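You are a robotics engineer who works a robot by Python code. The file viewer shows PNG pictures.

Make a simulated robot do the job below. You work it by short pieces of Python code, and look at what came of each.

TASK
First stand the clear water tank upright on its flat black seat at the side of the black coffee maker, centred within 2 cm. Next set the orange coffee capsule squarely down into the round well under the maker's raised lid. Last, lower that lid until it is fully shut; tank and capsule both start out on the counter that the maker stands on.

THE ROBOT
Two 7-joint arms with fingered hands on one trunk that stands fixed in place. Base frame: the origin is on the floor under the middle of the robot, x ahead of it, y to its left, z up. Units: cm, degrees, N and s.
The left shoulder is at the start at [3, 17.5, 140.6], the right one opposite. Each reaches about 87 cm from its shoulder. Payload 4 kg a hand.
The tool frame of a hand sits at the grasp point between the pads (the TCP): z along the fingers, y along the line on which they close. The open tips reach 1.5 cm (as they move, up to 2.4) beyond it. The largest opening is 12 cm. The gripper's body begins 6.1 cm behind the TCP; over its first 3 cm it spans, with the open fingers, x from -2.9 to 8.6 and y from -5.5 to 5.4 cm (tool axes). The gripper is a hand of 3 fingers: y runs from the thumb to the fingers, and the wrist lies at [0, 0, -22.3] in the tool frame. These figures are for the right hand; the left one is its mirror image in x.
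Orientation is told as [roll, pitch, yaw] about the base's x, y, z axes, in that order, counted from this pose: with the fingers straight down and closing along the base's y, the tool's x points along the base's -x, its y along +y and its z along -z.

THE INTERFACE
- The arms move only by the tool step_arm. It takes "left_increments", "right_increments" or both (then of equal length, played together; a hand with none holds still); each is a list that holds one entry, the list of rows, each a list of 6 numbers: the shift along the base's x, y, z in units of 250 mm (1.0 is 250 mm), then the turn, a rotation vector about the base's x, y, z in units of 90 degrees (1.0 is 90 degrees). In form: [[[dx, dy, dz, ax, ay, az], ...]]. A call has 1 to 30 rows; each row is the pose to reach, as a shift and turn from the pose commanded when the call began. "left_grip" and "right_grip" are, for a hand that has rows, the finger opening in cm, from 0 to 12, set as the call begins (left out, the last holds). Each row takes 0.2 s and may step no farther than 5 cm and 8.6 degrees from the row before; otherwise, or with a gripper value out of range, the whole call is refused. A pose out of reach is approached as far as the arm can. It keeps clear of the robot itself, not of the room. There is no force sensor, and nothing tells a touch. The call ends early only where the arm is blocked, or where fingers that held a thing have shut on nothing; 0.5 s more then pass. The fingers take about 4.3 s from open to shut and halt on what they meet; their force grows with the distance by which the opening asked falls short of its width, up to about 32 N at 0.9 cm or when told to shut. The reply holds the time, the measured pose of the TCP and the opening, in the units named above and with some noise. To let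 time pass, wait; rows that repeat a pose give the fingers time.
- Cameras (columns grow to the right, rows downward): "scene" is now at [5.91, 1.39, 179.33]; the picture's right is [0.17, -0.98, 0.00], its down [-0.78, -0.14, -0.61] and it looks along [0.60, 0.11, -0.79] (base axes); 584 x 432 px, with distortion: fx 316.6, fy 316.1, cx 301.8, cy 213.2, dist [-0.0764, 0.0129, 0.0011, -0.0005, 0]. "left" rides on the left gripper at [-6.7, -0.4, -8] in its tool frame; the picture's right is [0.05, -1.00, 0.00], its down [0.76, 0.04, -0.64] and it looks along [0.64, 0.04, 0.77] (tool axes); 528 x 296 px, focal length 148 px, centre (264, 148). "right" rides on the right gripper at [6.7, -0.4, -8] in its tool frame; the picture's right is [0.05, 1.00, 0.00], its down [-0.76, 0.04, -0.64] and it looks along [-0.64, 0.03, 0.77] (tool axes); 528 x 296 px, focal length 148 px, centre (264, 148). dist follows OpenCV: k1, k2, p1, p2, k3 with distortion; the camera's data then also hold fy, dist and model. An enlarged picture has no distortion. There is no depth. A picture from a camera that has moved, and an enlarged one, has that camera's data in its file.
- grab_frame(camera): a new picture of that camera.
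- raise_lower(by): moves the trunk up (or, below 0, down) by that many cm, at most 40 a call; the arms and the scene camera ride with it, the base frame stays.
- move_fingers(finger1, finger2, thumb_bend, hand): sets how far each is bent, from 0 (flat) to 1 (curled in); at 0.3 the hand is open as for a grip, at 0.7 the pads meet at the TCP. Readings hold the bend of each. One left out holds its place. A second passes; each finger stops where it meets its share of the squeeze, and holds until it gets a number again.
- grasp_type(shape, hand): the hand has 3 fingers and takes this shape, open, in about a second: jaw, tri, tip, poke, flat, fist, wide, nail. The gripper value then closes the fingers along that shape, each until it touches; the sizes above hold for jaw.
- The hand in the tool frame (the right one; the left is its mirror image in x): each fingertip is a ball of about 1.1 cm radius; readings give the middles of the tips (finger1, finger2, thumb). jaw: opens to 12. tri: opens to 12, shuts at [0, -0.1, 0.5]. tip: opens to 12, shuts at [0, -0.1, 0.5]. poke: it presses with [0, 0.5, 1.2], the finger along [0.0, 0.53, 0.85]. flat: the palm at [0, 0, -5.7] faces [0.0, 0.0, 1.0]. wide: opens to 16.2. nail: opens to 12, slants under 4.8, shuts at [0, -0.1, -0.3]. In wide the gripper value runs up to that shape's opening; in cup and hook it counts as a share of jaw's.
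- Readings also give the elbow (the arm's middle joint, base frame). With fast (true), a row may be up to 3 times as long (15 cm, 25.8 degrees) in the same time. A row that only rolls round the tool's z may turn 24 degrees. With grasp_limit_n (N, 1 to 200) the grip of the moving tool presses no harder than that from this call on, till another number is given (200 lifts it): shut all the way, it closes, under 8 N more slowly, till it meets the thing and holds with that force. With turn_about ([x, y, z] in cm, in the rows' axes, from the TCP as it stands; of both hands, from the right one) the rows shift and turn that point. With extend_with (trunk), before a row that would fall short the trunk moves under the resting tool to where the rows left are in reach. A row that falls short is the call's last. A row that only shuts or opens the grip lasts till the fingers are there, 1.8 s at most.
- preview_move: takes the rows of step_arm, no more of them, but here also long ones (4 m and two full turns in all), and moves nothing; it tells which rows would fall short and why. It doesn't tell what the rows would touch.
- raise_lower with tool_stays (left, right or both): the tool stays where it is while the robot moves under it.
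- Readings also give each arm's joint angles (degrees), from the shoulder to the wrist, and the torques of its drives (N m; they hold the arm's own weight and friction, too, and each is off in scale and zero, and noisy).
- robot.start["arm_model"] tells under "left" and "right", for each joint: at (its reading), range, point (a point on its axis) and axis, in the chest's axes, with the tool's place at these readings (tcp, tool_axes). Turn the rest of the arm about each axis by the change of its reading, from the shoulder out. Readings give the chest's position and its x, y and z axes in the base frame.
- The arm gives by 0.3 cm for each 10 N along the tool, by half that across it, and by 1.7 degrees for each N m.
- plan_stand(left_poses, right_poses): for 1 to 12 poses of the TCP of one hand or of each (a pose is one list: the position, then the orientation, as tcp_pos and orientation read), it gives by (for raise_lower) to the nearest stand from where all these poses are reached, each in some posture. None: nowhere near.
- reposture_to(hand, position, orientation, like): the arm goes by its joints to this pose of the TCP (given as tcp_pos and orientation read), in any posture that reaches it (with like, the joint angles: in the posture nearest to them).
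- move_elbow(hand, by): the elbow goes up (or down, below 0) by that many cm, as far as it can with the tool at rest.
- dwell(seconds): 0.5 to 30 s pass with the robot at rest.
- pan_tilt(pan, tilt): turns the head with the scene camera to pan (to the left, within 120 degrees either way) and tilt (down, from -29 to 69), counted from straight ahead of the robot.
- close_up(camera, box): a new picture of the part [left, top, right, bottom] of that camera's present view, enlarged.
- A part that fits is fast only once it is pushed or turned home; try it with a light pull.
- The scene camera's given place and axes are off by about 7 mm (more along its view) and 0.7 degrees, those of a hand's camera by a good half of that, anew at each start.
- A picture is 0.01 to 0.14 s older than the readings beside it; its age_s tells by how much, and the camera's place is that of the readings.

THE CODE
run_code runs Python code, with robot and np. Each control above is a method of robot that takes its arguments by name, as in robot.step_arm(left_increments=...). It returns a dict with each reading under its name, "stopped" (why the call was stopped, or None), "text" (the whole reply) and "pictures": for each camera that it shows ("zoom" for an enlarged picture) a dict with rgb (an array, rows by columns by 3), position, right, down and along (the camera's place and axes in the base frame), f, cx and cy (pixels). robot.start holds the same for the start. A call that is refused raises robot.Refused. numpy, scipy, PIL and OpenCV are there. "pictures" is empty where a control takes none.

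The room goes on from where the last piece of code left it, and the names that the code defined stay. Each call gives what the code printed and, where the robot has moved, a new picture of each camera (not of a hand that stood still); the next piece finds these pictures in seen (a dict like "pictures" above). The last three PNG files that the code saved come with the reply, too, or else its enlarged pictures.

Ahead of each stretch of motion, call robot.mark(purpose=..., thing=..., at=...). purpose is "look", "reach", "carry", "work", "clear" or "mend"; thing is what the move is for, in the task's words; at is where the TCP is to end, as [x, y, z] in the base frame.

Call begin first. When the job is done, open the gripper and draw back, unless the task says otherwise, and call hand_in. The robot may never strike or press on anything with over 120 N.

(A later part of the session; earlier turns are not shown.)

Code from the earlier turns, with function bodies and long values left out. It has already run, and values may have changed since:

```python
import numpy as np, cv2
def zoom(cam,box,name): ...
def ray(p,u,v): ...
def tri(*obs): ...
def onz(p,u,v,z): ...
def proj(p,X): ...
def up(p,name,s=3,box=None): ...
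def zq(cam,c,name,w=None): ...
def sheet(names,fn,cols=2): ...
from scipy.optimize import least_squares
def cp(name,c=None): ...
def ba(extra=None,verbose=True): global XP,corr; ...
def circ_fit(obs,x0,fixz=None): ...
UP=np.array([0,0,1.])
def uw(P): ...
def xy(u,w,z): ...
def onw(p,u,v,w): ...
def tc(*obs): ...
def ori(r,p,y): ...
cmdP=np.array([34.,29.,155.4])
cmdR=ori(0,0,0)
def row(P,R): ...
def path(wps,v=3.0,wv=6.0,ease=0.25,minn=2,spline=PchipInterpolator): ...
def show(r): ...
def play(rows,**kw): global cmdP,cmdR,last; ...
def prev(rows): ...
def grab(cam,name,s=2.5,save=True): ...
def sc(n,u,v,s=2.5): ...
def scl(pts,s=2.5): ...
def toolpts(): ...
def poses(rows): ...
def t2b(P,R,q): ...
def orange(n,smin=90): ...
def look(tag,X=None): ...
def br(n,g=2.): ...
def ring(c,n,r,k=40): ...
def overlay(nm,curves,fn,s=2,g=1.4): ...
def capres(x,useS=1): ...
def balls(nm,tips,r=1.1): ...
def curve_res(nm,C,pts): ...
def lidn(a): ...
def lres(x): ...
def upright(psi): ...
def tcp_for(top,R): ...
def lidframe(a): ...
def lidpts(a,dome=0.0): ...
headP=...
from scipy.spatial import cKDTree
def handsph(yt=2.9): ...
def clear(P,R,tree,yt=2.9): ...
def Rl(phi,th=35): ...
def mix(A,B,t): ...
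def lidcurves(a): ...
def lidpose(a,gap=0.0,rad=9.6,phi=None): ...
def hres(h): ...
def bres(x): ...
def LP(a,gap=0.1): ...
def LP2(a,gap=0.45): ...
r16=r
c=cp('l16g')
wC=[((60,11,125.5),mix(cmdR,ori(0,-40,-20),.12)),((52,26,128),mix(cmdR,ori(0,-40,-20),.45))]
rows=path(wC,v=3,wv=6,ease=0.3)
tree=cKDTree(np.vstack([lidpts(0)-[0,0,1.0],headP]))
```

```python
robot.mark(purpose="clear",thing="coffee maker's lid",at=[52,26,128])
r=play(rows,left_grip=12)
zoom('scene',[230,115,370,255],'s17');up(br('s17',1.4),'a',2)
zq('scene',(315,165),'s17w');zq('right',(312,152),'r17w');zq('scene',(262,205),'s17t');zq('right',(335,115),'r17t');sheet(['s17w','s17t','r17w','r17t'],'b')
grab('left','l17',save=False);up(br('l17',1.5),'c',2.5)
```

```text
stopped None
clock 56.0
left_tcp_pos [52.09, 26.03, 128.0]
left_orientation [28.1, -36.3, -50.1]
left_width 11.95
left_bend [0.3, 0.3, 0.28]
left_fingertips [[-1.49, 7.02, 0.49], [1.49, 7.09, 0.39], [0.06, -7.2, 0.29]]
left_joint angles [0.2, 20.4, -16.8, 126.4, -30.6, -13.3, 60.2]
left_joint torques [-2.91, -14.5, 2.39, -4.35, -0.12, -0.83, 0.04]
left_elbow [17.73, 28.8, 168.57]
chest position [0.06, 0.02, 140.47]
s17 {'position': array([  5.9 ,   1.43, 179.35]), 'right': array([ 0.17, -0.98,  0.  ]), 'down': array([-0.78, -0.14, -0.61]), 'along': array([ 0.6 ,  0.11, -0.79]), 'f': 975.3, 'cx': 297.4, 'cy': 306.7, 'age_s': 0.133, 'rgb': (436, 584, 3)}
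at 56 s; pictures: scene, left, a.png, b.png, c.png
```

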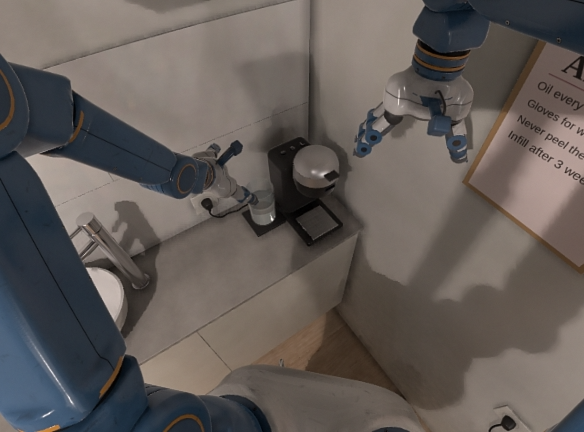

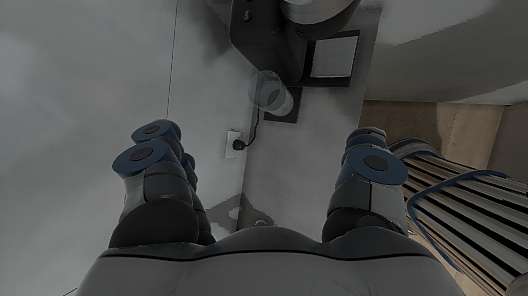

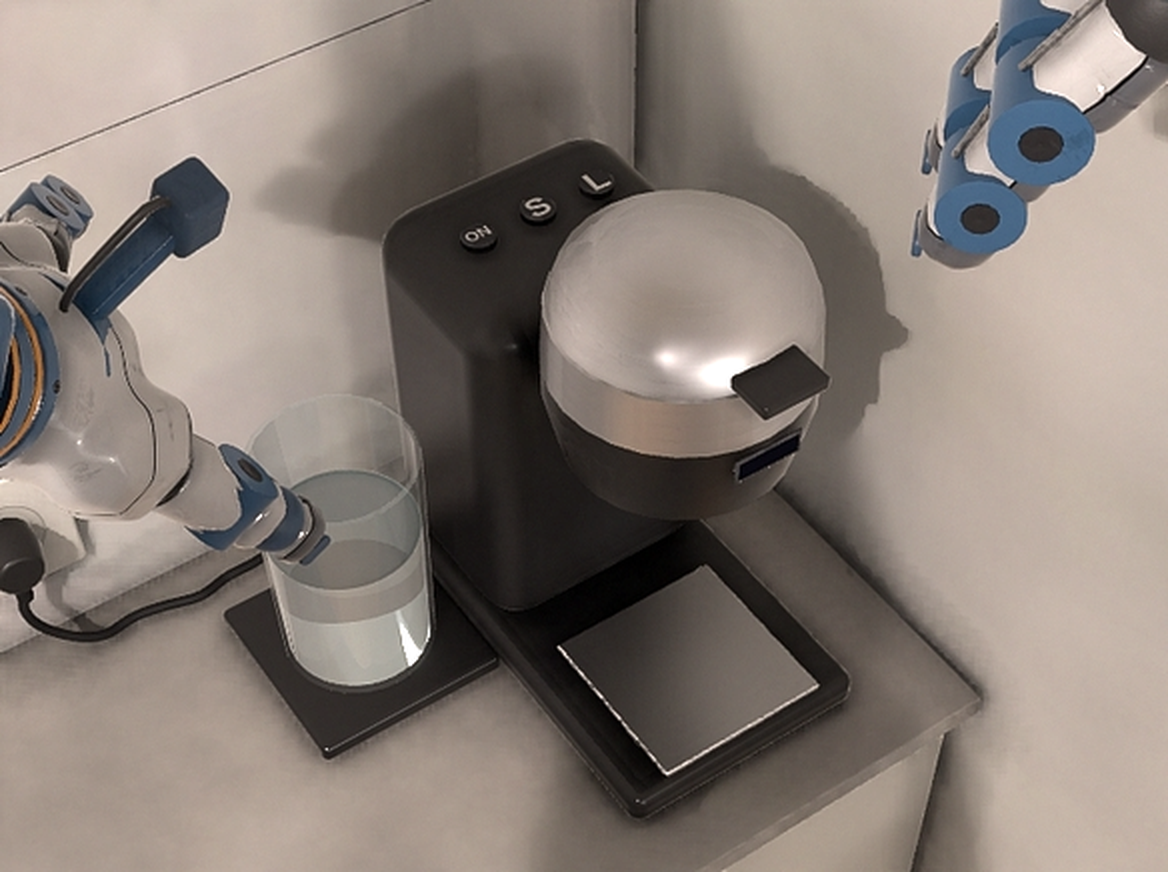

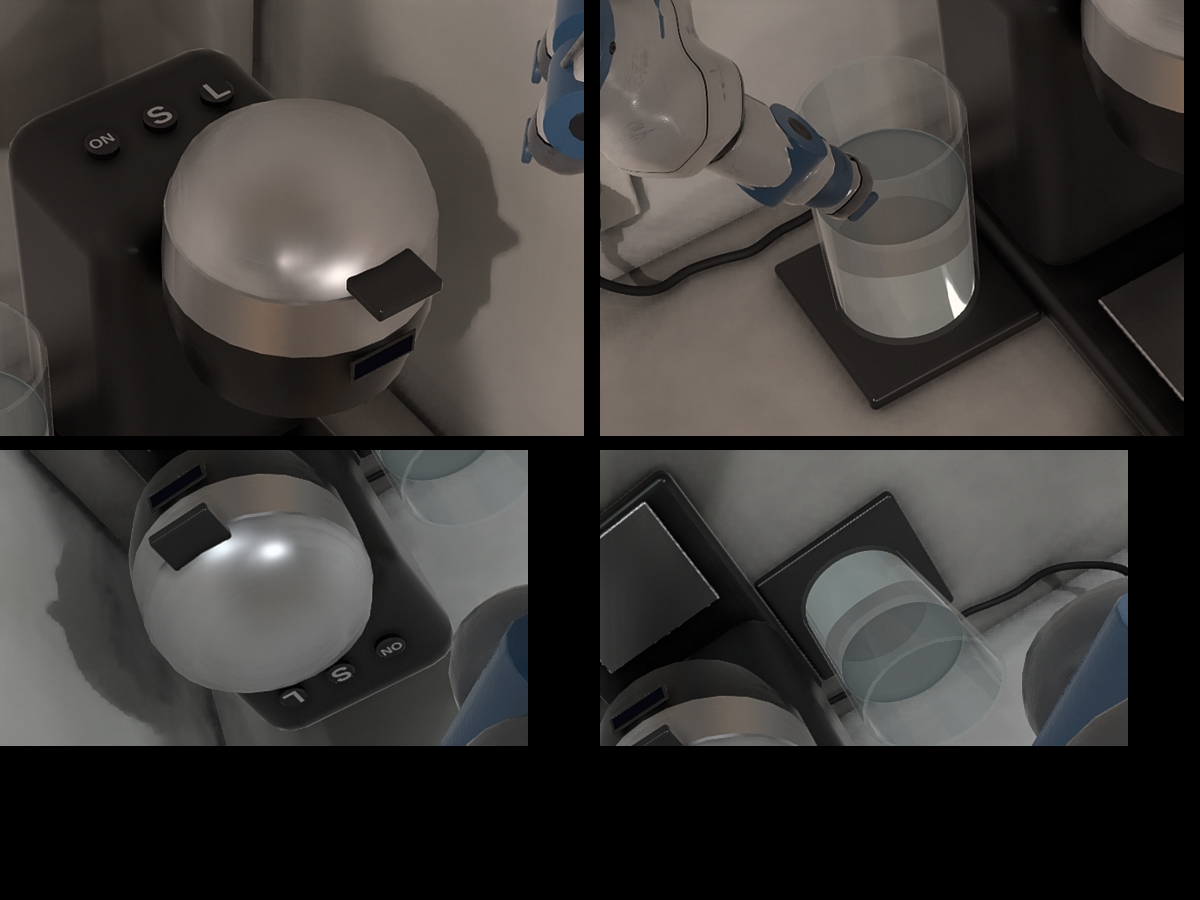

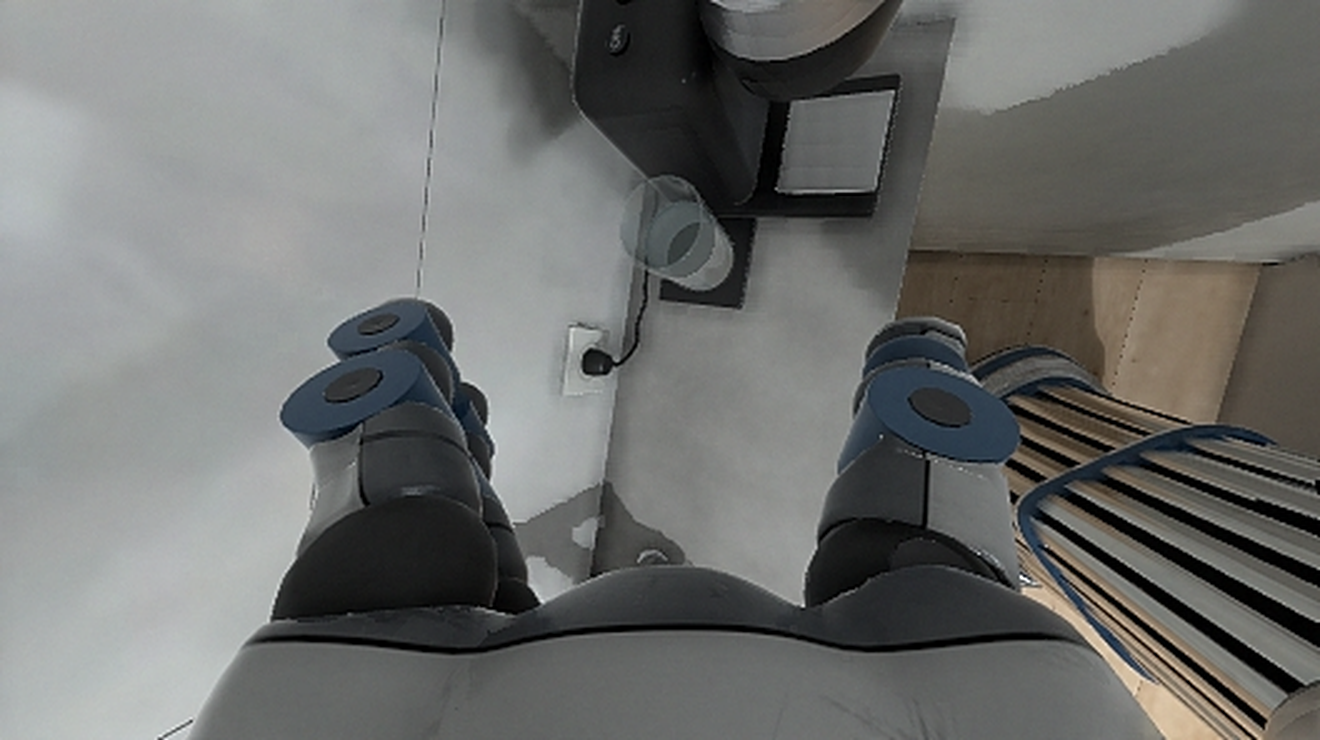

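Request:
hand_in()

```text
Handed in.
```

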